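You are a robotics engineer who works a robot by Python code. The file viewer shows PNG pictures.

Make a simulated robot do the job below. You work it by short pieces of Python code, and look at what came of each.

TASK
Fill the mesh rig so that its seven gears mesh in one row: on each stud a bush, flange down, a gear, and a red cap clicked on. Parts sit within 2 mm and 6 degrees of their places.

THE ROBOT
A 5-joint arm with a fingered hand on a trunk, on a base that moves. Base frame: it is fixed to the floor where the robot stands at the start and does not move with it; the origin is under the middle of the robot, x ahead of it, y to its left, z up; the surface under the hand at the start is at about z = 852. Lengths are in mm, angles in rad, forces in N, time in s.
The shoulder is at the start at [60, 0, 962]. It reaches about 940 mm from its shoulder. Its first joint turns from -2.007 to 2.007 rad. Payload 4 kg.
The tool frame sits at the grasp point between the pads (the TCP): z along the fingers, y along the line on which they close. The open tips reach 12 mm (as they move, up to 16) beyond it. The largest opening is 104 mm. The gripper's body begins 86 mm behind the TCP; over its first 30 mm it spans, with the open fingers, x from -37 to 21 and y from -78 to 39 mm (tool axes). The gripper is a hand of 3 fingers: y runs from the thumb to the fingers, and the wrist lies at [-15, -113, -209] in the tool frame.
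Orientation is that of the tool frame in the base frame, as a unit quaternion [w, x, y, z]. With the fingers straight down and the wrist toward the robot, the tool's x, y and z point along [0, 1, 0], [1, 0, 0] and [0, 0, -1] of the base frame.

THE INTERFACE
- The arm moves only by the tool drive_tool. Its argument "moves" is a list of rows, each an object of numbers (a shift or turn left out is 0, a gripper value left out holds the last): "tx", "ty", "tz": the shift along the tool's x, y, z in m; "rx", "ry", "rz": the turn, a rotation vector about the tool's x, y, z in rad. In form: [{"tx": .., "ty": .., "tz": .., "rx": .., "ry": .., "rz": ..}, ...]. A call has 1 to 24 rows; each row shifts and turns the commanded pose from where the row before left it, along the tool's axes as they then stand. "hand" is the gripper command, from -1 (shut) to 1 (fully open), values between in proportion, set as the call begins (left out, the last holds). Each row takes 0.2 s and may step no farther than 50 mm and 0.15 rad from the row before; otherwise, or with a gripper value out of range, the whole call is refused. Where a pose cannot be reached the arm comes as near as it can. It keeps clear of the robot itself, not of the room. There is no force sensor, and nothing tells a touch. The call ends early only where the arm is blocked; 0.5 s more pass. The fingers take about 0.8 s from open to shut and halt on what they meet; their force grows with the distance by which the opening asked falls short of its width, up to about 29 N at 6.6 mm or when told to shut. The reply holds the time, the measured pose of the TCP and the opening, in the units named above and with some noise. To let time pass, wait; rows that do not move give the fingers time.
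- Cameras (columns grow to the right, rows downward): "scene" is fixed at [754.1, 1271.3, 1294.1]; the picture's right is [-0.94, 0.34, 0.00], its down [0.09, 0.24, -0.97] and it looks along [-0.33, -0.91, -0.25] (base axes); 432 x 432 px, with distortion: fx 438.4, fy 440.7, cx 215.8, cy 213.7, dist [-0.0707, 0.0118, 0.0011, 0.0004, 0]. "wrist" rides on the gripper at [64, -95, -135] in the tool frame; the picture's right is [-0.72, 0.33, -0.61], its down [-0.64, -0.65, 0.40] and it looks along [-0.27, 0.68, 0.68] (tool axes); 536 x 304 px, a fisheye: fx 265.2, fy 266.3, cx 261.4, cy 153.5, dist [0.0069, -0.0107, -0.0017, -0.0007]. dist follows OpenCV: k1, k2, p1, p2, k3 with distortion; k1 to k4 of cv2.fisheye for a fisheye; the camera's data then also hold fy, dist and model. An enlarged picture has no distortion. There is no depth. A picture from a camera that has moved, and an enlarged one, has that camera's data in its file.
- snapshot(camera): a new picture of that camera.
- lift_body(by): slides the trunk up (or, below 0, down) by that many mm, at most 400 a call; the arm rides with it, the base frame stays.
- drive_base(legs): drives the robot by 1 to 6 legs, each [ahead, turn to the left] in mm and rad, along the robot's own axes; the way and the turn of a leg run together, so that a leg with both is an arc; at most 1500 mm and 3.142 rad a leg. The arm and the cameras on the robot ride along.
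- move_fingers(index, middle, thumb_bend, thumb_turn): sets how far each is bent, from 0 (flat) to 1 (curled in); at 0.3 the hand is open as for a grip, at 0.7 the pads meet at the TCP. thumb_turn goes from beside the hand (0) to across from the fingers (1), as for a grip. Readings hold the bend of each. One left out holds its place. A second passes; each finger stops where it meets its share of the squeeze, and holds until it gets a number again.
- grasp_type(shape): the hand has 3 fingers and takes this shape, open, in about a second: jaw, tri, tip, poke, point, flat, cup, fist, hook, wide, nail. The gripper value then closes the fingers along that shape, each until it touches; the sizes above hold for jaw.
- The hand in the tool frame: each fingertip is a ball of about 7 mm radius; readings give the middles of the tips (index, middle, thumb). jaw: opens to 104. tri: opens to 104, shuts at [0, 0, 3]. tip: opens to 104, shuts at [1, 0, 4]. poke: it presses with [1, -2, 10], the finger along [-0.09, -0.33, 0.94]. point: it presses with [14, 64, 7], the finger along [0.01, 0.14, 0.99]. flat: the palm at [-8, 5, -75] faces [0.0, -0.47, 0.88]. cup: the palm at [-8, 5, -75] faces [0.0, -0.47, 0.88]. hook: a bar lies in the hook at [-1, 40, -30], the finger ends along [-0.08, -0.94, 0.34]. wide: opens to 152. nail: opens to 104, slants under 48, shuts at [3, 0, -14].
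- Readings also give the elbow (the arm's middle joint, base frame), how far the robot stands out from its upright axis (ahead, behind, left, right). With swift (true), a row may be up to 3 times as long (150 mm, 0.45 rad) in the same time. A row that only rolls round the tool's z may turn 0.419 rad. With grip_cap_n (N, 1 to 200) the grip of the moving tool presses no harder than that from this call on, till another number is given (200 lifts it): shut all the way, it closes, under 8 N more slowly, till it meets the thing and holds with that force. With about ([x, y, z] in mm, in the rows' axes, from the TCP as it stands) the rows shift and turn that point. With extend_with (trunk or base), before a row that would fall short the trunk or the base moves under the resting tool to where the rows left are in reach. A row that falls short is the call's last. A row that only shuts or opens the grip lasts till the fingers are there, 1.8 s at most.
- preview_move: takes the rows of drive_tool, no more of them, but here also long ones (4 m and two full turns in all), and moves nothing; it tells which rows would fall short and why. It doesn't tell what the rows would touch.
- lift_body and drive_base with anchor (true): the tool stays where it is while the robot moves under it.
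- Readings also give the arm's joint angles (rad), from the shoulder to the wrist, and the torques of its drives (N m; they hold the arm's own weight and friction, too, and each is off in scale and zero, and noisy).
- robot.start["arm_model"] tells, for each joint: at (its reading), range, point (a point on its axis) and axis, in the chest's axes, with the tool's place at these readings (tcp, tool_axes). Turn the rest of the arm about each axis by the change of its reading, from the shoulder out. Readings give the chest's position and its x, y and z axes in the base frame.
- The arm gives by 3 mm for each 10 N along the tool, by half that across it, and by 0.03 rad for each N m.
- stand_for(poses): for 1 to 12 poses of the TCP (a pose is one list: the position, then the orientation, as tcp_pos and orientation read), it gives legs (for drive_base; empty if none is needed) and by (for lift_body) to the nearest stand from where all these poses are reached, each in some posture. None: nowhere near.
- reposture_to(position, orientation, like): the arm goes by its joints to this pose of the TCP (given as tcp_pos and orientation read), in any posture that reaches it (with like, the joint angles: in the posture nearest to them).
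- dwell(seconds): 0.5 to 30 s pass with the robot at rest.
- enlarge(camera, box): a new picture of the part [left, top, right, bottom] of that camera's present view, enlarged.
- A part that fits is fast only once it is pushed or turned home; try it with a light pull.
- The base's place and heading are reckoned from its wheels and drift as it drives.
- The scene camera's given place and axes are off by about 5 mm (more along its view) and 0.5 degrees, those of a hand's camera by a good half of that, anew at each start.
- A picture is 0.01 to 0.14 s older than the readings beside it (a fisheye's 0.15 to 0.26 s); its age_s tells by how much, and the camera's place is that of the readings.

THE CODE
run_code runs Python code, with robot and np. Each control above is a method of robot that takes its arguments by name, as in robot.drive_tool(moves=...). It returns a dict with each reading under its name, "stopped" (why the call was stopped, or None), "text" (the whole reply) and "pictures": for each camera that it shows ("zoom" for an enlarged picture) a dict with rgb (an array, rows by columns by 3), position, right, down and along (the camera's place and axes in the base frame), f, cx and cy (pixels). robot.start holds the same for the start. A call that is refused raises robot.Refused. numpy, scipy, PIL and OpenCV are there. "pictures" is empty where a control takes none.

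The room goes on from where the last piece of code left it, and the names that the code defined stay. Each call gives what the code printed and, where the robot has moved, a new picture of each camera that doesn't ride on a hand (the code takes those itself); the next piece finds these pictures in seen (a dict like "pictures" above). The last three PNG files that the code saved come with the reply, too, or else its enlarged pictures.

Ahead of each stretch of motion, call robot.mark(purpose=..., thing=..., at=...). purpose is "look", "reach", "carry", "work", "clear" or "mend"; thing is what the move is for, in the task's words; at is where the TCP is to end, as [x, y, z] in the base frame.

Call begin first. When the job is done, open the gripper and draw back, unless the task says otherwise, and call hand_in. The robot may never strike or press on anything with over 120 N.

Request:
begin()

```text
The code runs in /workdir/runs/start0.
time_s: 0.0
tcp_pos: [588.8, -330.2, 1202.7]
orientation: [-0.002, 0.883, 0.469, 0.004]
width: 103.5
shape: jaw
bend: [0.3, 0.3, 0.3, 0.97]
fingertips: [[6.0, 59.3, 2.7], [-11.1, 58.1, 3.3], [-1.3, -59.2, 1.8]]
joint angles: [0.585, 0.504, 0.0, 0.672, 0.0, 1.319, 0.012]
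joint torques: [0.3, -17.69, -0.16, -5.19, 0.2, -0.62, 0.15]
elbow: [222.9, -108.0, 1240.6]
trunk travel left (down, up): [-475.0, 515.0]
robot x, y, heading: [-2.6, 0.9, 0.001]
stands out: [652.0, 286.0, 326.0, 390.0]
chest position: [1.1, 0.6, 961.1]
chest axes: [[1.0, 0.0, 0.0], [0.0, 1.0, 0.0], [0.0, 0.0, 1.0]]
at 0 s; pictures: scene
```

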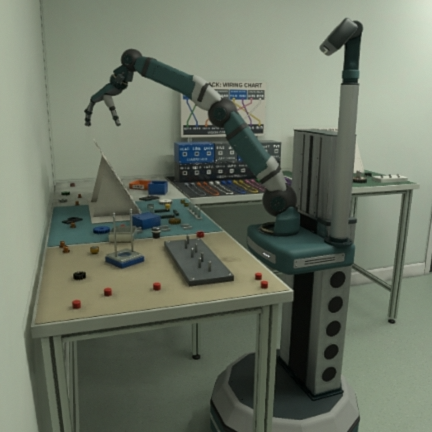

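```python
import pprint
print({k:v for k,v in robot.start.items() if k not in('pictures','text')})
for c,p in robot.start['pictures'].items():
    print(c,{k:v for k,v in p.items() if k!='rgb'})
from PIL import Image
r=robot.enlarge(camera='scene',box=[30,180,300,340])
p=r['pictures']['zoom'];print({k:v for k,v in p.items() if k!='rgb'},p['rgb'].shape)
Image.fromarray(p['rgb']).save('z0.png')
r=robot.snapshot(camera='wrist')
p=r['pictures']['wrist'];print({k:v for k,v in p.items() if k!='rgb'},p['rgb'].shape)
Image.fromarray(p['rgb']).save('w0.png')
```

```text
{'stopped': None, 'time_s': 0.0, 'tcp_pos': [588.8, -330.2, 1202.7], 'orientation': [-0.002, 0.883, 0.469, 0.004], 'width': 103.5, 'shape': 'jaw', 'bend': [0.3, 0.3, 0.3, 0.97], 'fingertips': [[6.0, 59.3, 2.7], [-11.1, 58.1, 3.3], [-1.3, -59.2, 1.8]], 'joint angles': [0.585, 0.504, 0.0, 0.672, 0.0, 1.319, 0.012], 'joint torques': [0.3, -17.69, -0.16, -5.19, 0.2, -0.62, 0.15], 'elbow': [222.9, -108.0, 1240.6], 'trunk travel left (down, up)': [-475.0, 515.0], 'robot x, y, heading': [-2.6, 0.9, 0.001], 'stands out': [652.0, 286.0, 326.0, 390.0], 'chest position': [1.1, 0.6, 961.1], 'chest axes': [[1.0, 0.0, 0.0], [0.0, 1.0, 0.0], [0.0, 0.0, 1.0]], 'arm_model': {'at': [0.58399, 0.50457, 0.0, 0.6716, 0.0, 1.31982, 0.01292], 'range': [[-1.95477, 1.95477], [-0.31416, 2.70526], [0.0, 0.0], [0.03491, 2.56563], [0.0, 0.0], [-2.00713, 2.00713], [-3.00197, 3.00197]], 'point': [[60.0, 0.0, -99.9], [60.0, 0.0, 0.1], [101.0, -27.1, 89.2], [224.1, -108.5, 279.1], [299.5, -158.3, 357.2], [485.2, -281.0, 450.0], [520.4, -304.3, 394.1]], 'axis': [[0.0, 0.0, -1.0], [0.5514, 0.8343, 0.0], [0.0, 0.0, 0.0], [0.5514, 0.8343, 0.0], [0.0, 0.0, 0.0], [0.5514, 0.8343, 0.0], [0.502, -0.3318, -0.7987]], 'slides': [False, False, False, False,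 False, False, False], 'tcp': [588.6, -330.7, 240.9], 'tool_axes': [[0.56, 0.8285, 0.0078], [0.8285, -0.56, -0.0001], [0.0043, 0.0065, -1.0]]}}
scene {'position': array([ 754.1, 1271.3, 1294.1]), 'right': array([-0.9405,  0.3398,  0.    ]), 'down': array([ 0.0857,  0.2372, -0.9677]), 'along': array([-0.3288, -0.9101, -0.2522]), 'f': 438.4, 'cx': 215.8, 'cy': 213.7, 'fy': 440.7, 'dist': array([-0.0707,  0.0118,  0.0011,  0.0004,  0.    ]), 'model': 'radial', 'age_s': 0.041}
wrist {'position': array([ 545.3, -224.5, 1337.1]), 'right': array([-0.1369, -0.7825,  0.6074]), 'down': array([-0.8981, -0.1607, -0.4095]), 'along': array([ 0.418 , -0.6016, -0.6807]), 'f': 265.2, 'cx': 261.4, 'cy': 153.5, 'fy': 266.3, 'dist': array([ 0.0069, -0.0107, -0.0017, -0.0007]), 'model': 'fisheye', 'age_s': 0.252}
{'position': array([ 754.1, 1271.3, 1294.1]), 'right': array([-0.9405,  0.3398,  0.    ]), 'down': array([ 0.0857,  0.2372, -0.9677]), 'along': array([-0.3288, -0.9101, -0.2522]), 'f': 690.9, 'cx': 298.2, 'cy': 142.0, 'age_s': 0.041} (432, 432, 3)
{'position': array([ 545.3, -224.5, 1337.1]), 'right': array([-0.1369, -0.7825,  0.6074]), 'down': array([-0.8981, -0.1607, -0.4095]), 'along': array([ 0.418 , -0.6016, -0.6807]), 'f': 265.2, 'cx': 261.4, 'cy': 153.5, 'fy': 266.3, 'dist': array([ 0.0069, -0.0107, -0.0017, -0.0007]), 'model': 'fisheye', 'age_s': 0.252} (304, 536, 3)
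at 0 s; pictures: z0.png, w0.png
```

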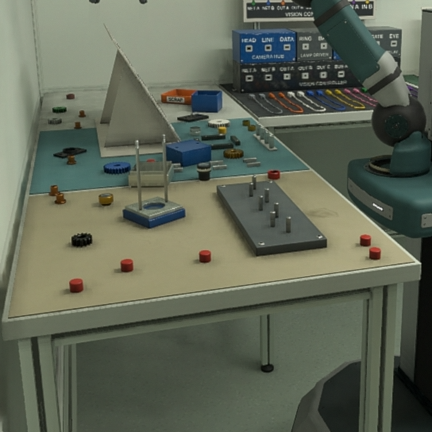

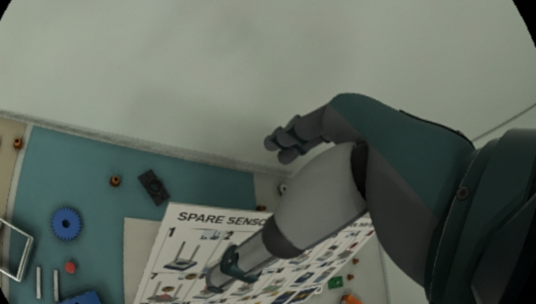

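```python
Z={}
def zoom(name,box,cam='scene',scale=2):
    r=robot.enlarge(camera=cam,box=box)
    p=r['pictures']['zoom'];Z[name]=p
    im=Image.fromarray(p['rgb']); im=im.resize((im.width*scale,im.height*scale),Image.BICUBIC); im.save(name+'.png')
    return p
zoom('a',[150,220,250,320])
zoom('b',[40,215,150,325])
zoom('c',[120,165,220,265])
```

```text
at 0 s; pictures: a.png, b.png, c.png
```

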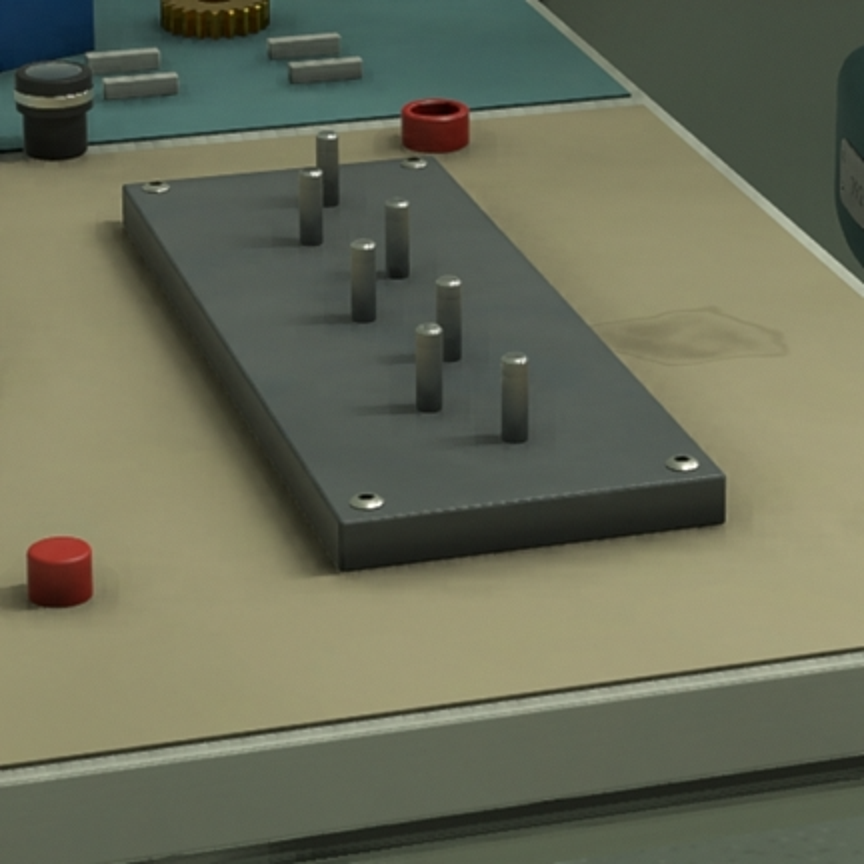

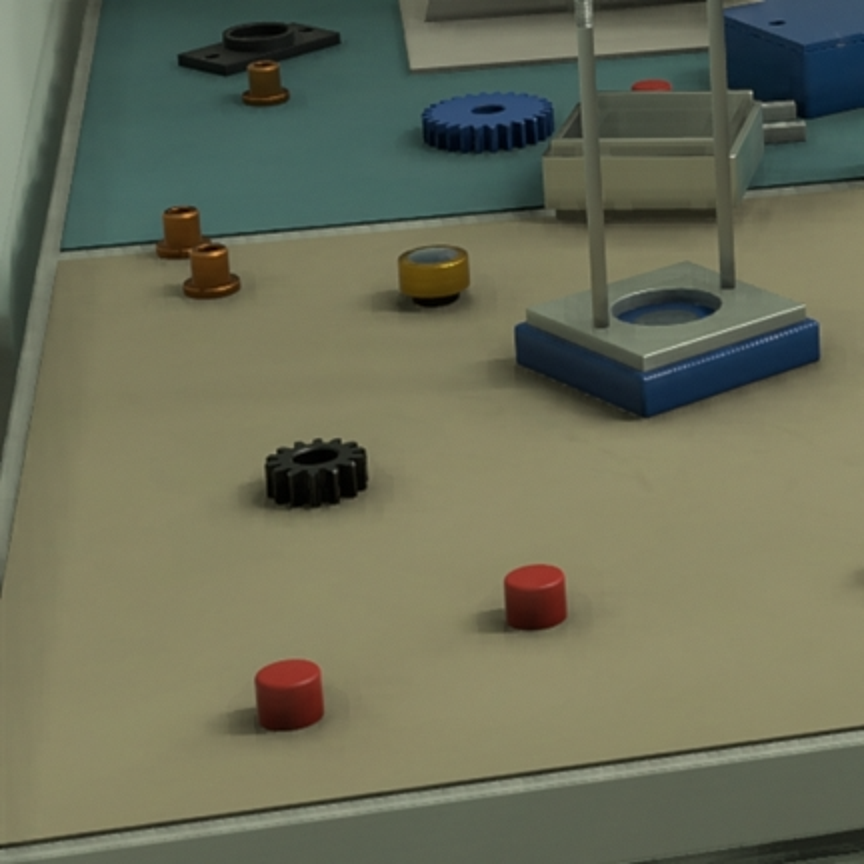

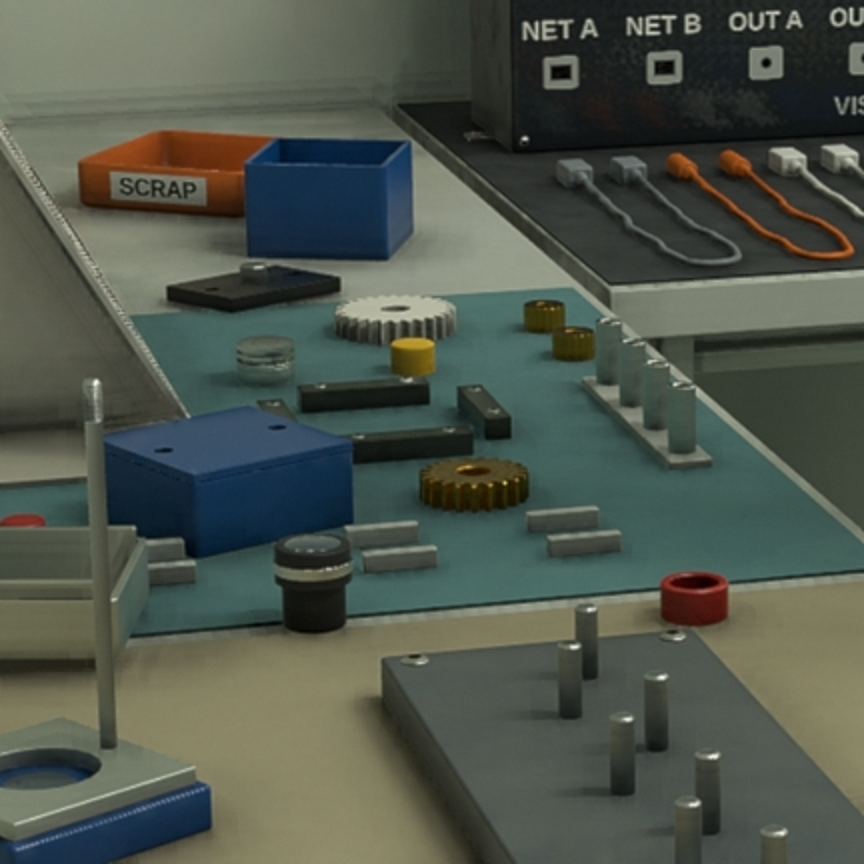

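```python
zoom('d',[40,160,140,260])
zoom('e',[140,185,212,257])
zoom('f',[160,228,240,308])
```

```text
at 0 s; pictures: d.png, e.png, f.png
```

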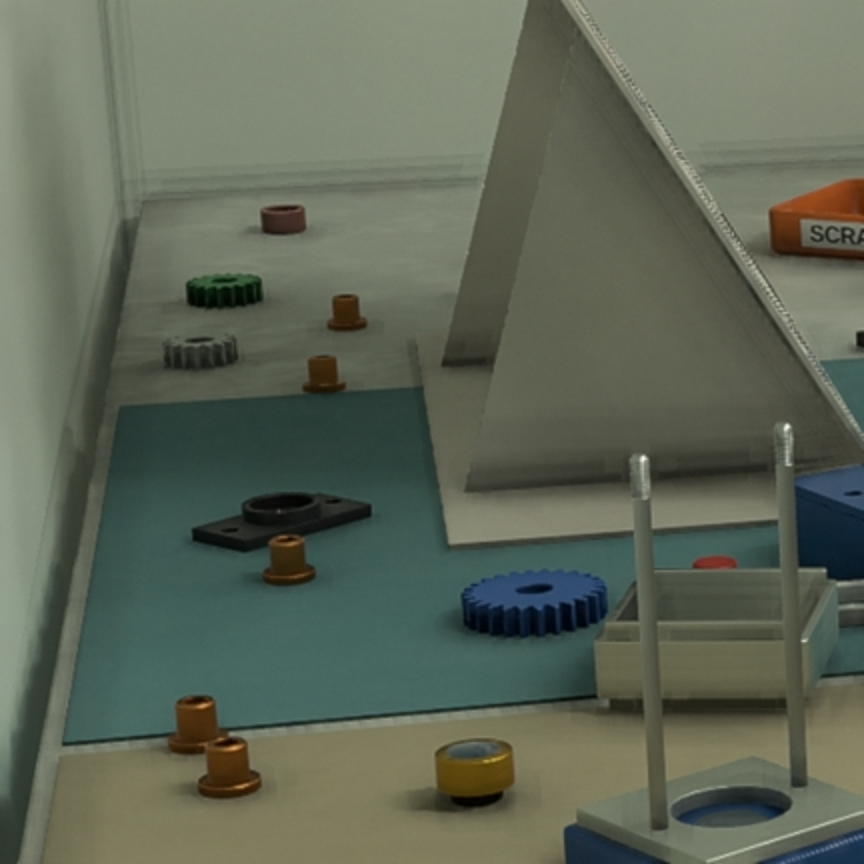

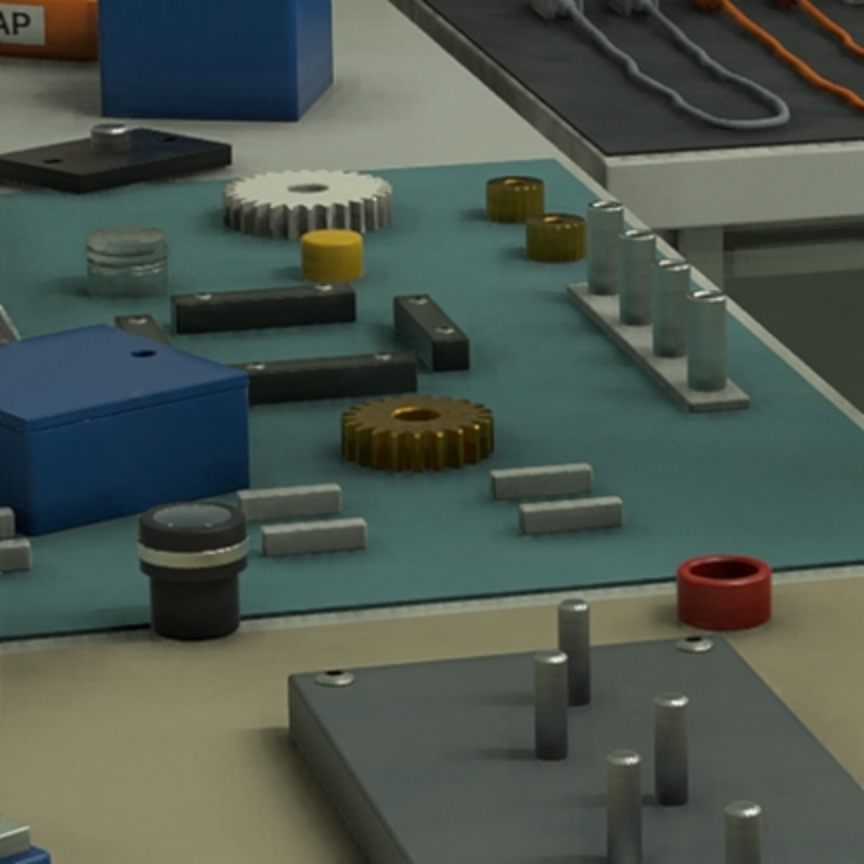

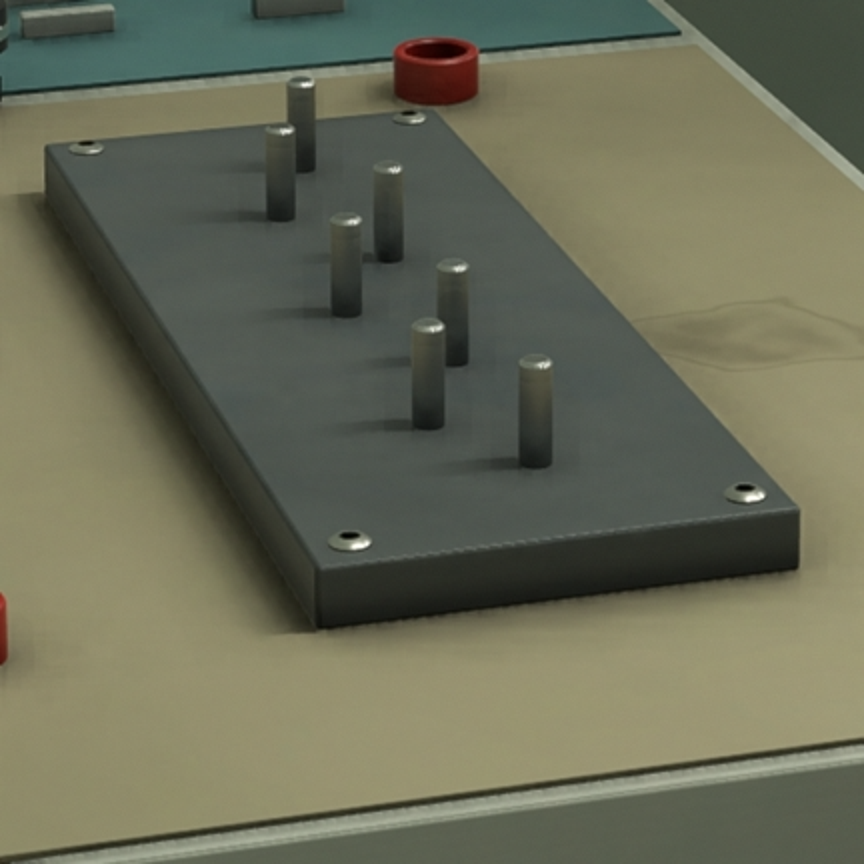

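```python
zoom('g',[0,100,200,300],'wrist')
zoom('h',[180,120,420,304],'wrist')
zoom('i',[225,245,297,317])
for n in 'ghi': print({k:v for k,v in Z[n].items() if k!='rgb'},Z[n]['rgb'].shape)
```

```text
{'position': array([ 545.3, -224.5, 1337.1]), 'right': array([-0.1369, -0.7825,  0.6074]), 'down': array([-0.8981, -0.1607, -0.4095]), 'along': array([ 0.418 , -0.6016, -0.6807]), 'f': 217.5, 'cx': 466.2, 'cy': 69.5, 'age_s': 0.252} (536, 536, 3)
{'position': array([ 545.3, -224.5, 1337.1]), 'right': array([-0.1369, -0.7825,  0.6074]), 'down': array([-0.8981, -0.1607, -0.4095]), 'along': array([ 0.418 , -0.6016, -0.6807]), 'f': 469.5, 'cx': 167.5, 'cy': 127.7, 'age_s': 0.252} (536, 536, 3)
{'position': array([ 754.1, 1271.3, 1294.1]), 'right': array([-0.9405,  0.3398,  0.    ]), 'down': array([ 0.0857,  0.2372, -0.9677]), 'along': array([-0.3288, -0.9101, -0.2522]), 'f': 2615.1, 'cx': -54.9, 'cy': -185.0, 'age_s': 0.041} (432, 432, 3)
at 0 s; pictures: g.png, h.png, i.png
```

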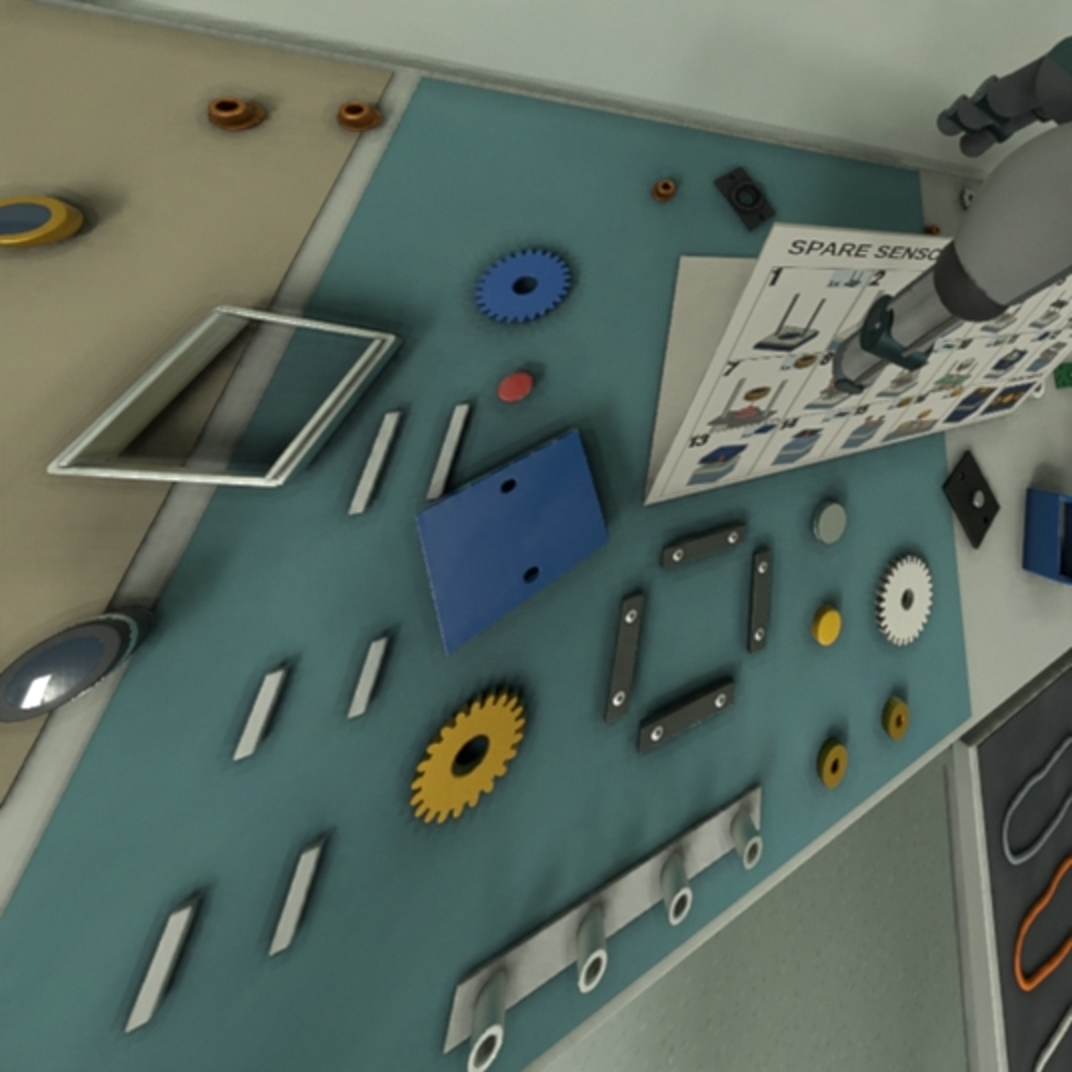

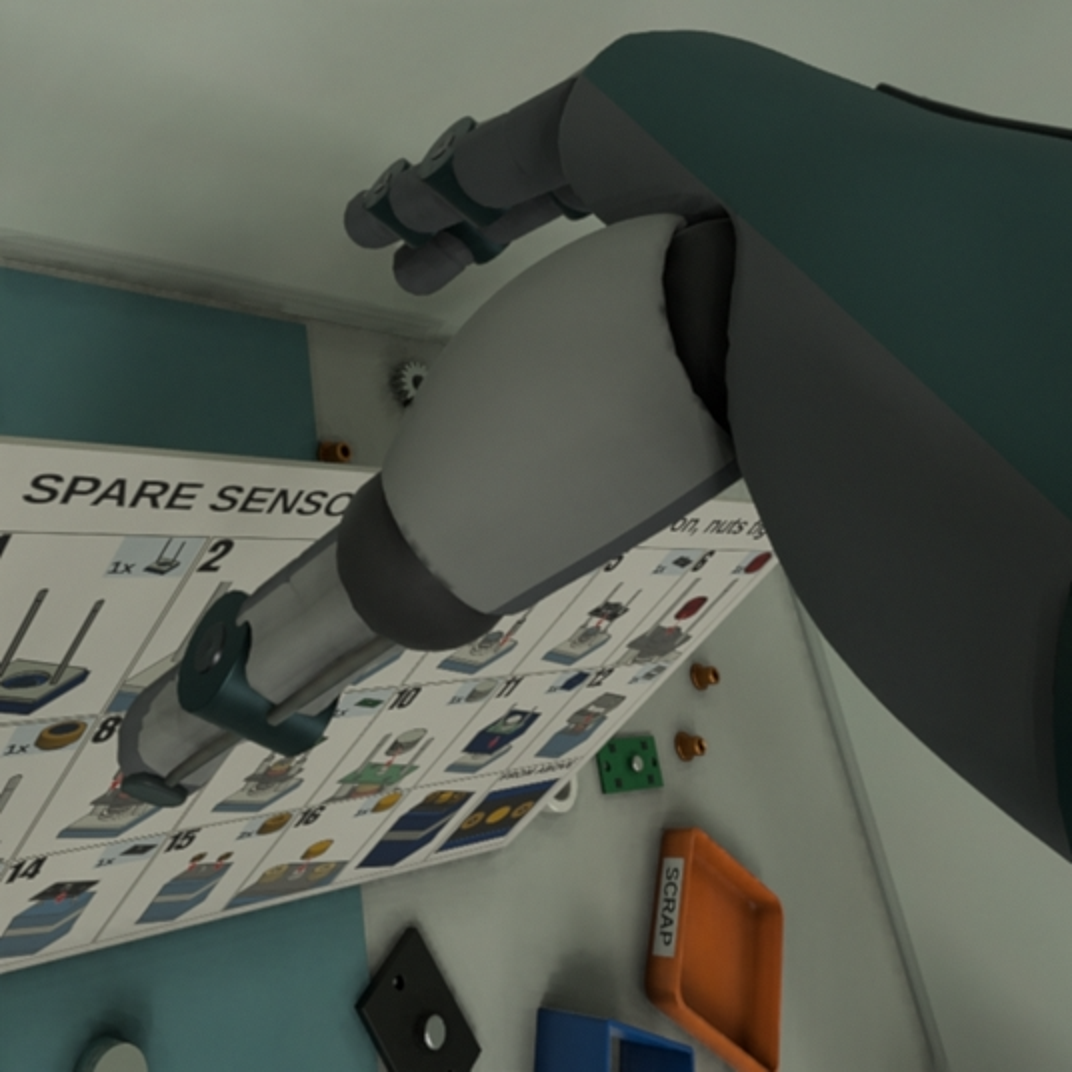

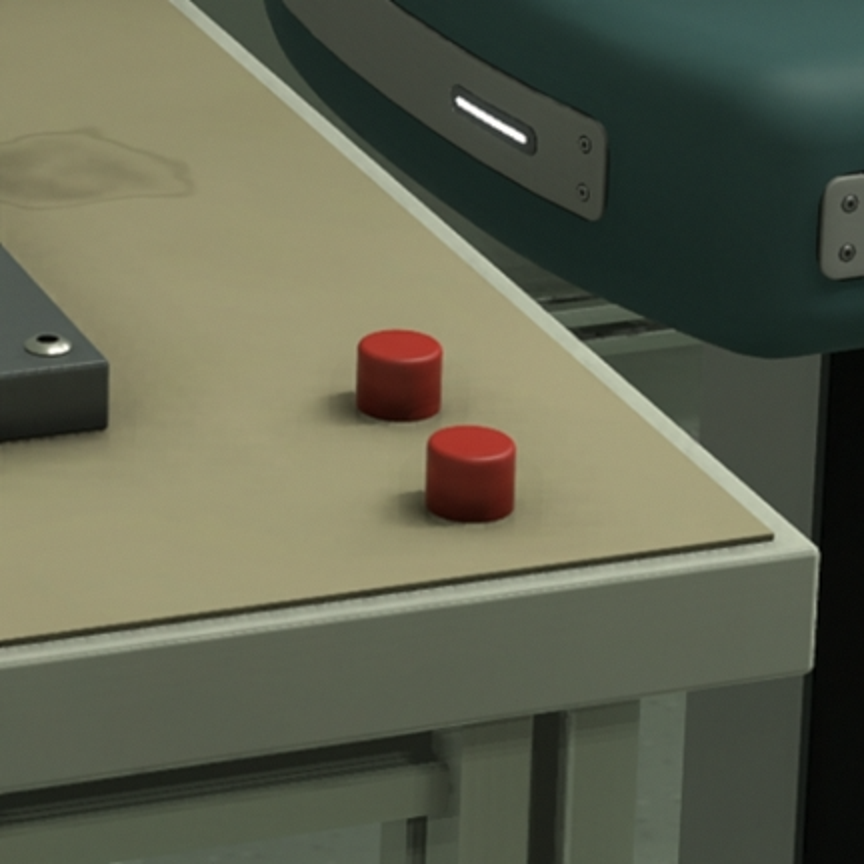

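```python
import cv2
from scipy.spatial.transform import Rotation as Rot
np.set_printoptions(precision=2,suppress=True,linewidth=160)
def camR(p):
    R=np.array([p['right'],p['down'],p['along']],float).T
    U,S,Vt=np.linalg.svd(R); return U@Vt
def rayc(p,u,v):
    m=p.get('model')
    fy=p.get('fy',p['f'])
    if m is None: d=np.array([(u-p['cx'])/p['f'],(v-p['cy'])/fy,1.])
    else:
        K=np.array([[p['f'],0,p['cx']],[0,fy,p['cy']],[0,0,1.]])
        pt=np.array([[[u,v]]],float)
        if m=='fisheye': q=cv2.fisheye.undistortPoints(pt,K,np.array(p['dist'],float))
        else: q=cv2.undistortPoints(pt,K,np.array(p['dist'],float))
        d=np.array([q[0,0,0],q[0,0,1],1.])
    return d/np.linalg.norm(d)
def ray(p,u,v): return camR(p)@rayc(p,u,v)
def hit(p,u,v,z):
    d=ray(p,u,v);o=np.array(p['position'],float);return o+d*(z-o[2])/d[2]
def proj(p,X):
    X=np.atleast_2d(np.array(X,float));c=(X-np.array(p['position']))@camR(p)
    m=p.get('model');fy=p.get('fy',p['f'])
    if m is None: return np.c_[p['cx']+p['f']*c[:,0]/c[:,2],p['cy']+fy*c[:,1]/c[:,2]]
    K=np.array([[p['f'],0,p['cx']],[0,fy,p['cy']],[0,0,1.]])
    if m=='fisheye':
        r=np.hypot(c[:,0],c[:,1]);th=np.arctan2(r,c[:,2]);k=p['dist']
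        td=th*(1+k[0]*th**2+k[1]*th**4+k[2]*th**6+k[3]*th**8)
        return np.c_[p['cx']+p['f']*td*c[:,0]/np.maximum(r,1e-9),p['cy']+fy*td*c[:,1]/np.maximum(r,1e-9)]
    return cv2.projectPoints(c.reshape(-1,1,3),np.zeros(3),np.zeros(3),K,np.array(p['dist'],float))[0].reshape(-1,2)
def H(n,u,v,z,s=2): return hit(Z[n],(u+.5)/s-.5,(v+.5)/s-.5,z)
T=852
print('plate corners bottom',H('f',317,628,T),H('f',799,568,T),H('f',46,193,T))
for z in (868,870,872): print('top',z,H('f',317,570,z),H('f',799,509,z),H('f',46,146,z),H('f',437,111,z))
studs_px=[(535,461,362),(428,424,326),(453,360,265),(346,312,219),(388,258,168),(280,216,130),(301,168,82)]
prev=None
for u,v,vt in studs_px:
    b=H('f',u,v,870)
    d=ray(Z['f'],u/2,vt/2);o=Z['f']['position'];t=np.dot(b[:2]-o[:2],d[:2])/np.dot(d[:2],d[:2])
    print('stud',b,'top',(o+t*d)[2], None if prev is None else np.linalg.norm(b-prev));prev=b
for nm,n,u,v,z in [('cap','i',400,403,T),('cap','i',471,503,T),('cap','a',60,591,T),('cap','b',536,613,T),('cap','b',290,712,T),('cap','g',516,385,T+15),
 ('black','b',316,456,T+12),('blue','b',488,109,T+12),('blue','g',524,286,T+12),('gold','e',417,413,T+12),('gold','g',470,756,T+12),('white','e',308,188,T+12),('white','g',907,600,T+12),
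 ('green','d',224,280,T+12),('grey','d',200,342,T+12),('grey','h',420,380,T+12),('bush','d',229,786,T),('bush','g',238,116,T),('bush','d',197,742,T),('bush','g',362,117,T),('bush','d',288,576,T),('bush','g',663,191,T),('bush','d',324,387,T),('bush','h',329,452,T),('bush','d',346,325,T),('bush','h',700,676,T),('bush','h',685,746,T),('pink','d',283,228,T),('redring','e',724,612,T)]:
    print(nm,n,H(n,u,v,z))
print('table corners',H('i',818,548,T),hit(robot.start['pictures']['scene'],32,326,T),H('d',143,202,T),H('c',390,112,T))
```

```text
plate corners bottom [477.69 314.61 852.  ] [361.7  320.21 852.  ] [464.46  -6.52 852.  ]
top 868 [478.65 318.71 868.  ] [362.92 322.75 868.  ] [465.19  -1.41 868.  ] [348.98   5.5  868.  ]
top 870 [479.95 323.18 870.  ] [364.75 327.2  870.  ] [466.55   4.57 870.  ] [350.88  11.44 870.  ]
top 872 [481.24 327.65 872.  ] [366.59 331.66 872.  ] [467.9   10.54 872.  ] [352.78  17.38 872.  ]
stud [412.71 278.54 870.  ] top 894.9286199266214 None
stud [429.38 247.23 870.  ] top 895.1260233986758 35.47415213866285
stud [410.14 207.89 870.  ] top 895.1624793751066 43.78762318926416
stud [425.38 165.38 870.  ] top 895.2571562018834 45.16369508867404
stud [402.74 129.33 870.  ] top 895.1735521544217 42.56776303593688
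stud [420.39  86.48 870.  ] top 894.6219525583631 46.338433908482166
stud [403.3   48.56 870.  ] top 895.3187930203181 41.599117888781734
cap i [297.89 329.23 852.  ]
cap i [306.41 381.14 852.  ]
cap a [555.68 301.07 852.  ]
cap b [671.87 292.71 852.  ]
cap b [745.88 336.36 852.  ]
cap g [ 558.64 -206.35  867.  ]
black b [729.11 169.98 864.  ]
blue b [ 634.15 -227.71  864.  ]
blue g [ 628.47 -197.32  864.  ]
gold e [ 365.18 -254.24  864.  ]
gold g [ 369.43 -223.67  864.  ]
white e [ 323.46 -570.92  864.  ]
white g [ 329.57 -522.71  864.  ]
green d [ 737.89 -920.77  864.  ]
grey d [ 753.77 -756.23  864.  ]
grey h [ 744.93 -706.68  864.  ]
bush d [757.7  -53.31 852.  ]
bush g [749.37 -28.81 852.  ]
bush d [ 767.5 -108.   852. ]
bush g [759.81 -80.08 852.  ]
bush d [ 727.25 -324.05  852.  ]
bush g [ 719.26 -283.75  852.  ]
bush d [ 695.81 -680.11  852.  ]
bush h [ 691.01 -621.    852.  ]
bush d [ 677.06 -830.47  852.  ]
bush h [ 516.78 -979.21  852.  ]
bush h [ 471.49 -933.4   852.  ]
pink d [  698.72 -1137.69   852.  ]
redring e [327.07 -63.57 852.  ]
table corners [250.63 424.46 852.  ] [837.16 397.45 852.  ] [  780.71 -1261.59   852.  ] [  174.4  -1207.83   852.  ]
at 0 s; pictures: none, as the robot has not moved
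```

```python
zoom('j',[180,200,412,432])
zoom('k',[60,110,190,240])
zoom('l',[140,120,340,320])
```

```text
at 0 s; pictures: j.png, k.png, l.png
```

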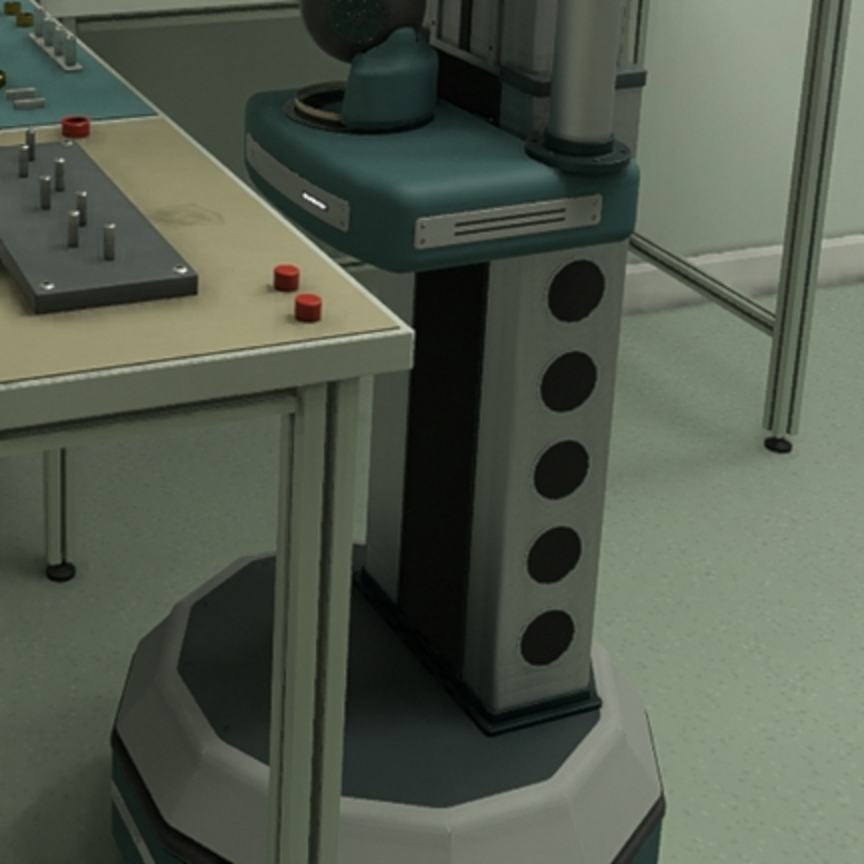

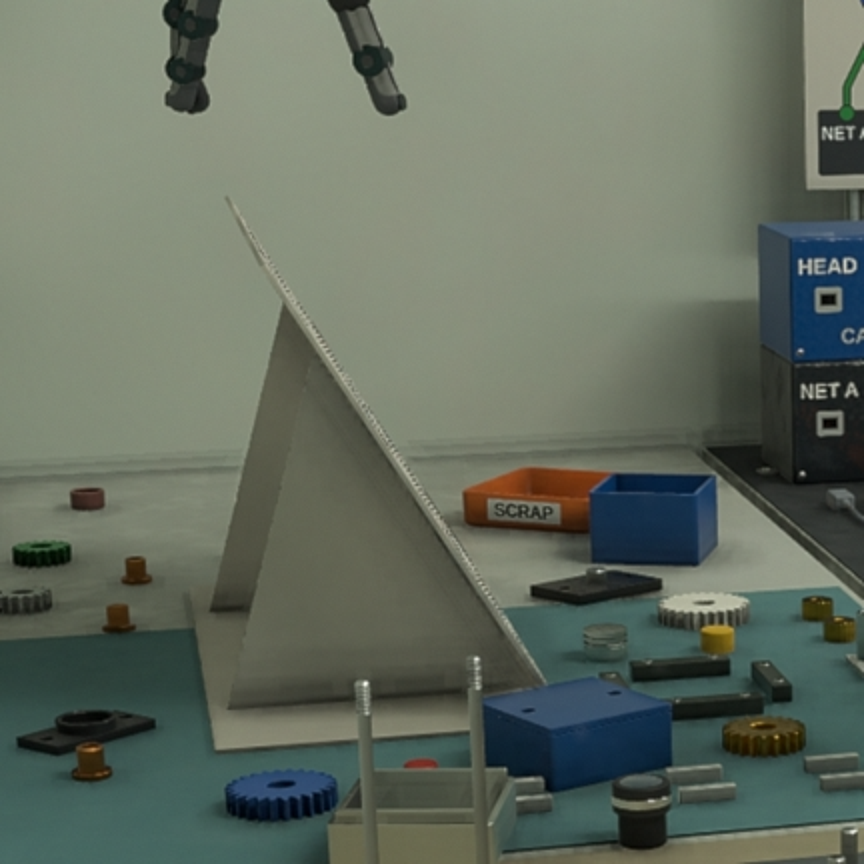

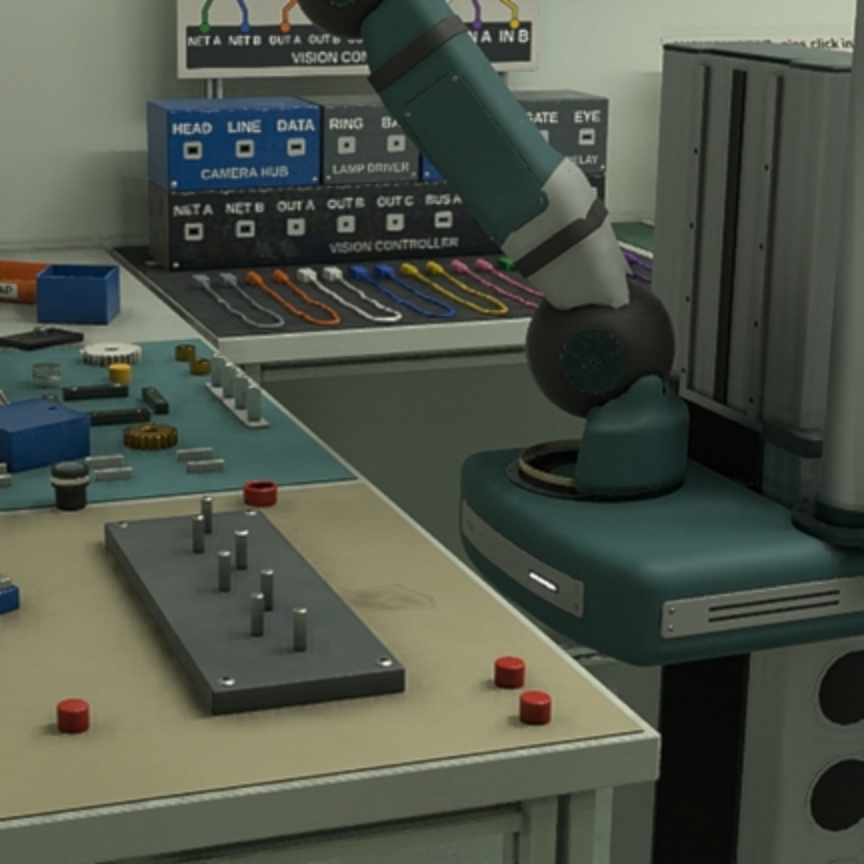

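```python
zoom('m',[70,60,142,132])
zoom('n',[250,160,400,304],'wrist')
zoom('o',[250,0,432,220])
```

```text
at 0 s; pictures: m.png, n.png, o.png
```

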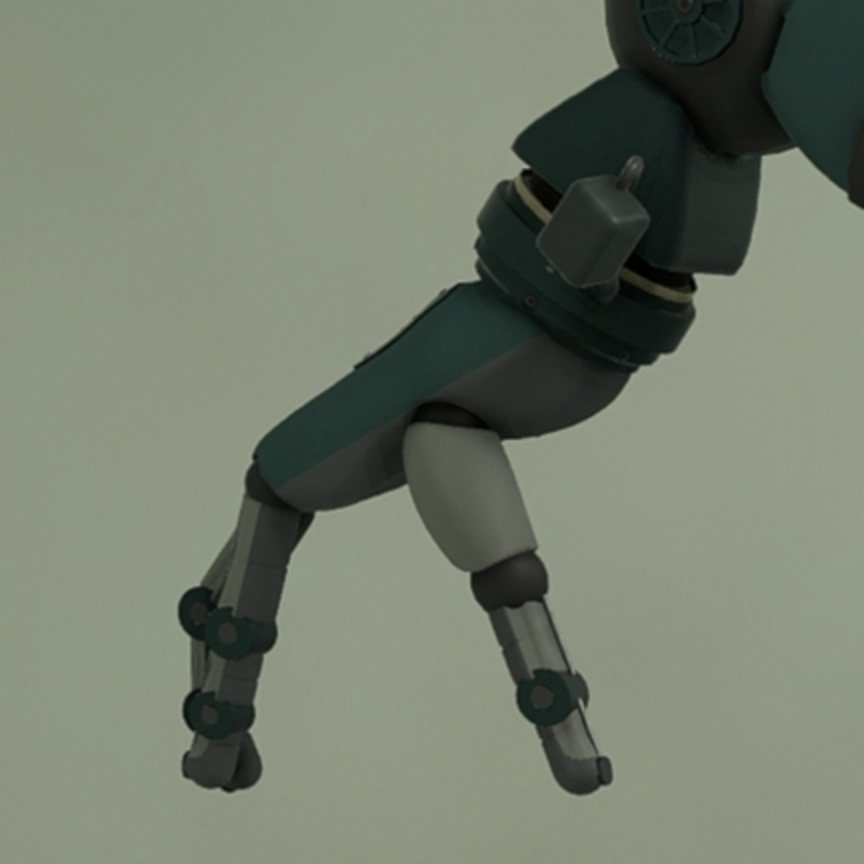

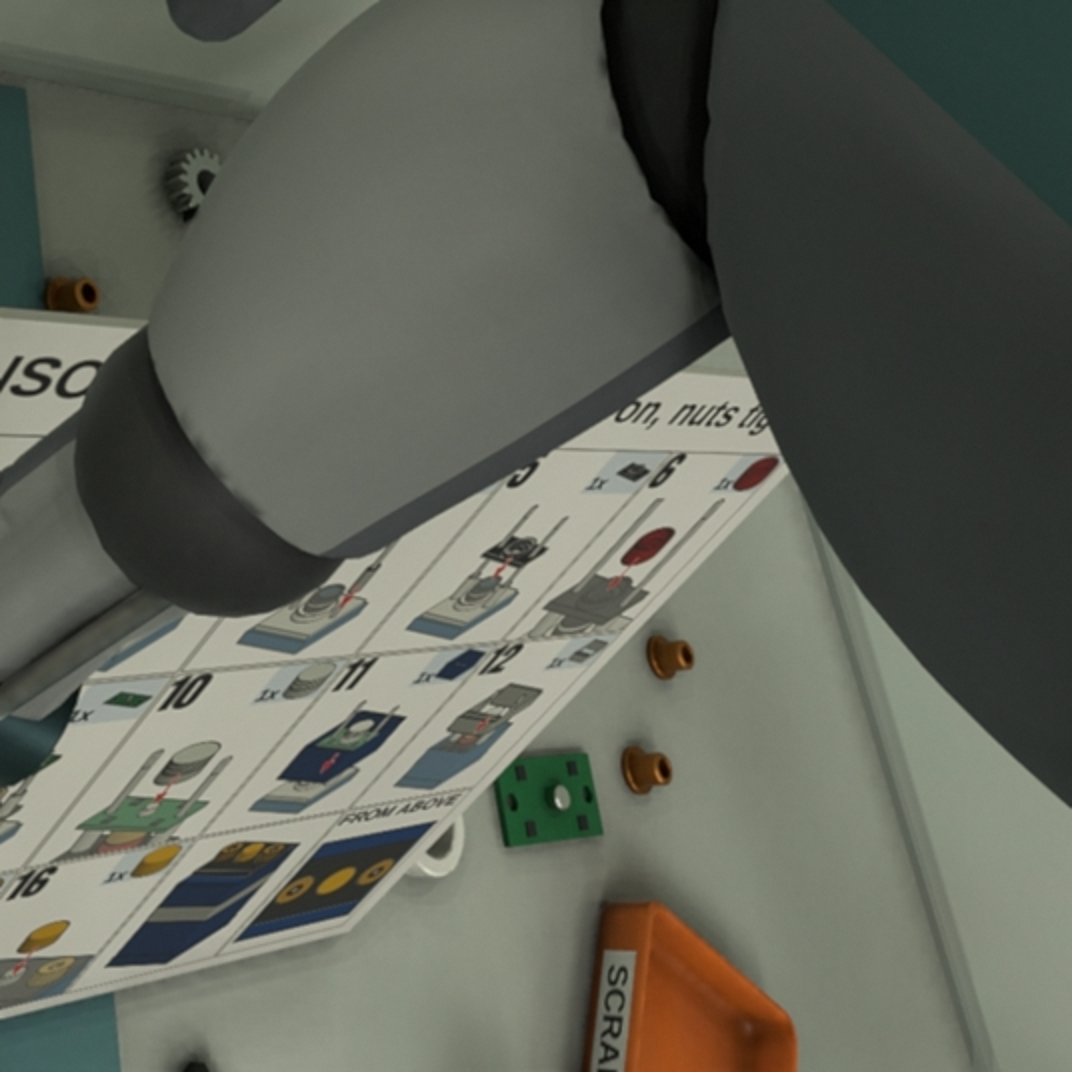

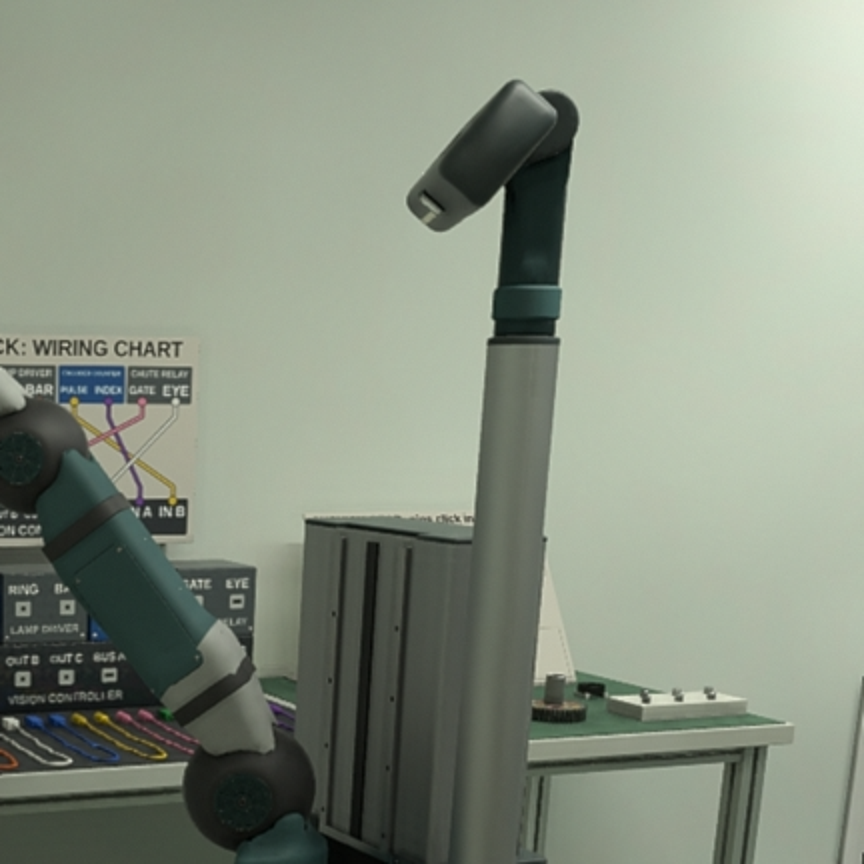

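```python
from scipy.optimize import least_squares
def q2R(q): return Rot.from_quat([q[1],q[2],q[3],q[0]]).as_matrix()
def R2q(R):
    q=Rot.from_matrix(R).as_quat(); return [q[3],q[0],q[1],q[2]]
def px(u,v,s=2): return ((u+.5)/s-.5,(v+.5)/s-.5)
def adj(p,d):
    # d: 3 shift (camera axes) + 3 rotvec (camera axes)
    R=camR(p); q=dict(p); q['position']=np.array(p['position'])+R@d[:3]
    R2=R@Rot.from_rotvec(d[3:6]).as_matrix(); q['right'],q['down'],q['along']=R2.T; return q
pairs=[(('b',488,109),('g',524,286),864),(('e',417,413),('g',470,756),864),(('e',308,188),('g',907,600),864),
(('d',229,741),('g',226,106),None),(('d',196,700),('g',353,110),None),(('d',287,538),('g',666,187),None),
(('d',448,547),('g',680,257),854),(('d',120,406),('h',306,324),852),(('d',64,744),('g',422,77),852),
(('e',556,159),('g',971,714),852),(('c',164,450),('g',508,486),None),(('c',277,427),('g',531,574),None),
(('e',707,297),('g',485,1050),None),(('e',604,205),('g',752,851),None),(('e',332,238),('g',826,626),None),(('e',515,183),('g',898,720),None),(('e',556,220),('g',835,766),None),
(('e',110,130),('h',435,1033),None),(('k',226,197),('g',775,225),None)]
R0=q2R(robot.start['orientation']);P0=np.array(robot.start['tcp_pos'])
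tips=[(P0+R0@np.array(t),uv) for t,uv in zip(robot.start['fingertips'],[(211,766),(238,768),(579,771)])]
def tri(ps,uvs):
    A=np.zeros((3,3));b=np.zeros(3)
    for p,uv in zip(ps,uvs):
        d=ray(p,*uv);M=np.eye(3)-np.outer(d,d);A+=M;b+=M@np.array(p['position'])
    return np.linalg.solve(A,b)
def res(x,show=False):
    r=[]
    for a,b,z in pairs:
        pa,pb=adj(Z[a[0]],x[:6]),adj(Z[b[0]],x[6:])
        X=tri([pa,pb],[px(*a[1:]),px(*b[1:])])
        for p,o in((pa,a),(pb,b)):
            d=ray(p,*px(*o[1:]));e=np.cross(X-p['position'],d);r+=list(e/0.5)
        if z==852: r.append((X[2]-z)/1.)
        if show: print(a,X,np.linalg.norm(e))
    for X,uv in tips:
        p=adj(Z['m'],x[:6]);e=np.cross(X-p['position'],ray(p,*px(*uv)));r+=list(e/1.5)
        if show: print('tip',e)
    r+=list(x[:3]/4)+list(x[3:6]/0.006)+list(x[6:9]/2)+list(x[9:]/0.004)
    return np.array(r)
s=least_squares(res,np.zeros(12),x_scale=[1,1,1,.002,.002,.002]*2,loss='soft_l1');print(s.x[:3],s.x[3:6]*57.3,s.x[6:9],s.x[9:]*57.3,s.cost);res(s.x,True)
DS,DW=s.x[:6],s.x[6:]
def Hc(n,u,v,z): return hit(adj(Z[n],DS if Z[n]['position'][1]>1000 else DW),*px(u,v),z)
print('table corners',Hc('i',818,548,T),Hc('d',143,202,T),Hc('c',390,112,T),'t2',Hc('c',610,290,T),Hc('l',520,322,T),Hc('g',965,742,T))
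print('legs',Hc('j',61,575,0),Hc('j',778,447,0))
print('card',Hc('g',646,503,T),Hc('n',346,932,T),Hc('d',448,547,T),Hc('d',415,340,T))
print('base',[Hc('j',u,v,300) for u,v in[(112,735),(664,805),(492,735),(600,705),(355,575)]])
for nm,n,u,v,z in [('cap','i',400,403,T),('cap','i',471,503,T),('cap','a',60,591,T),('cap','b',536,613,T),('cap','b',290,712,T),('cap','g',516,385,T+15),
 ('black','b',316,456,T+12),('green','d',224,280,T+12),('grey','d',200,342,T+12),('grey','h',420,380,T+12),('bush','d',324,387,T),('bush','h',329,452,T),('bush','d',346,325,T),('bush','h',700,676,T),('bush','h',685,746,T),('pink','d',283,228,T),('redring','e',724,612,T)]:
    print(nm,n,Hc(n,u,v,z))
```

```text
[ 0.27  0.17 10.53] [-0.28  0.32 -0.1 ] [ 0.75 -5.   -4.23] [-0.6  -0.09 -0.35] 76.22920035680418
('b', 488, 109) [ 625.96 -194.31  864.54] 0.08920163877218261
('e', 417, 413) [ 363.53 -220.47  864.23] 0.021016544110640807
('e', 308, 188) [ 322.21 -524.75  863.56] 0.10126523554713641
('d', 229, 741) [746.05 -25.8  869.83] 0.42985803880373097
('d', 196, 700) [755.23 -76.43 869.63] 0.05170552576141945
('d', 287, 538) [ 715.21 -281.39  870.32] 0.11652635900523875
('d', 448, 547) [ 650.62 -302.63  854.42] 0.2261496120240276
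('d', 120, 406) [ 779.53 -614.35  853.25] 0.005961469742029829
('d', 64, 744) [800.98 -97.55 851.49] 0.09131634391066094
('e', 556, 159) [ 209.7  -595.93  850.14] 0.2805358547118643
('c', 164, 450) [ 495.25 -211.55  887.23] 0.5975741816737872
('c', 277, 427) [ 444.41 -232.21  887.09] 0.49823801530526685
('e', 707, 297) [ 261.56 -249.39  884.98] 0.535600886775489
('e', 604, 205) [ 256.92 -375.93  885.57] 0.16630189207268498
('e', 332, 238) [ 335.23 -440.63  865.31] 0.6936939926275394
('e', 515, 183) [ 251.11 -505.62  864.07] 0.020761134778962957
('e', 556, 220) [ 253.12 -445.95  864.32] 0.3520674694403438
('e', 110, 130) [ 371.49 -630.67  866.13] 0.06421253785434222
('k', 226, 197) [ 614.38 -292.19 1150.78] 11.823055401054969
tip [-0.47  0.11 -1.39]
tip [ 0.25 -0.04  0.42]
tip [ 0.16 -0.04  0.38]
table corners [250.12 433.17 852.  ] [  763.38 -1173.48   852.  ] [  178.78 -1124.45   852.  ] t2 [ 195.3  -577.04  852.  ] [-141.42 -552.31  852.  ] [ 197.76 -583.59  852.  ]
legs [ 158.98 -631.08    0.  ] [-1057.47  -579.66     0.  ]
card [ 458.28 -297.34  852.  ] [ 439.56 -721.39  852.  ] [ 650.28 -311.5   852.  ] [ 633.28 -720.37  852.  ]
base [array([330.34,  71.21, 300.  ]), array([-93.09, 321.52, 300.  ]), array([ -1.67, 191.53, 300.  ]), array([-122.28,  189.88,  300.  ]), array([ -3.93, -82.73, 300.  ])]
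cap i [296.78 340.42 852.  ]
cap i [305.12 390.87 852.  ]
cap a [550.28 312.52 852.  ]
cap b [664.37 304.16 852.  ]
cap b [737.23 346.33 852.  ]
cap g [ 555.71 -203.27  867.  ]
black b [720.05 185.8  864.  ]
green d [ 723.72 -852.54  864.  ]
grey d [ 739.83 -697.74  864.  ]
grey h [ 742.24 -707.    864.  ]
bush d [ 683.95 -627.51  852.  ]
bush h [ 688.16 -621.2   852.  ]
bush d [ 665.21 -769.5   852.  ]
bush h [ 511.97 -984.88  852.  ]
bush h [ 466.15 -939.31  852.  ]
pink d [  684.94 -1057.93   852.  ]
redring e [325.69 -39.29 852.  ]
at 0 s; pictures: none, as the robot has not moved
```

```python
import time
pairs[-1]=(('k',262,264),('g',775,225),None)
s=least_squares(res,np.zeros(12),x_scale=[1,1,1,.002,.002,.002]*2,loss='soft_l1');print(s.x[:3],s.x[3:6]*57.3,s.x[6:9],s.x[9:]*57.3,s.cost);res(s.x,True)
DS,DW=s.x[:6],s.x[6:]
print(tri([adj(Z['k'],DS),adj(Z['n'],DW)],[px(226,197),px(790,378)]))
AM=robot.start['arm_model']
TA=np.array(AM['tool_axes']).T
a_t=TA.T@np.array(AM['axis'][6]);w_t=TA.T@(np.array(AM['point'][5])-np.array(AM['tcp']))
print(a_t,w_t,TA.T@(np.array(AM['point'][6])-np.array(AM['tcp'])))
zoom('p',[80,235,130,285]);zoom('q',[48,228,88,268]);zoom('r',[20,180,110,270],'wrist')
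```

```text
[ 0.9  -0.11  9.16] [-0.28  0.31 -0.16] [ 0.59 -1.47 -6.64] [-0.29  0.03 -0.11] 12.486076061717807
('b', 488, 109) [ 625.6  -193.72  864.49] 0.1867804881441354
('e', 417, 413) [ 363.34 -219.78  864.52] 0.01153047751911294
('e', 308, 188) [ 322.3  -522.88  864.15] 0.2359450309060335
('d', 229, 741) [745.94 -24.73 869.88] 0.383872658607764
('d', 196, 700) [755.15 -75.45 869.63] 0.07421211022927078
('d', 287, 538) [ 715.08 -281.07  870.09] 0.252899792772599
('d', 448, 547) [ 650.35 -302.29  854.24] 0.4505796057671692
('d', 120, 406) [ 779.83 -616.    852.56] 0.14702872237686604
('d', 64, 744) [801.1  -96.62 851.51] 0.07862500574595319
('e', 556, 159) [ 210.44 -593.18  850.88] 0.5055145315484834
('c', 164, 450) [ 494.74 -210.95  887.41] 0.2251866503850017
('c', 277, 427) [ 443.97 -231.55  887.35] 0.19567909827068564
('e', 707, 297) [ 261.69 -248.47  885.3 ] 0.2642619277057455
('e', 604, 205) [ 257.2  -374.4   886.06] 0.0005242242393144686
('e', 332, 238) [ 335.23 -439.13  865.82] 0.5824925538535447
('e', 515, 183) [ 251.55 -503.48  864.71] 0.09882143766971291
('e', 556, 220) [ 253.49 -444.13  864.87] 0.18475015881896464
('e', 110, 130) [ 371.37 -628.83  866.65] 0.41730956030744704
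('k', 262, 264) [ 609.03 -300.63 1118.43] 0.12153086015834752
tip [-0.59  0.1  -1.14]
tip [ 0.13 -0.05  0.66]
tip [-0.06 -0.02  0.52]
[ 594.44 -670.18 1120.66]
[-0.   0.6  0.8] [ -15.1  -113.52 -209.22] [ -15.12  -71.3  -153.32]
at 0 s; pictures: p.png, q.png, r.png
```

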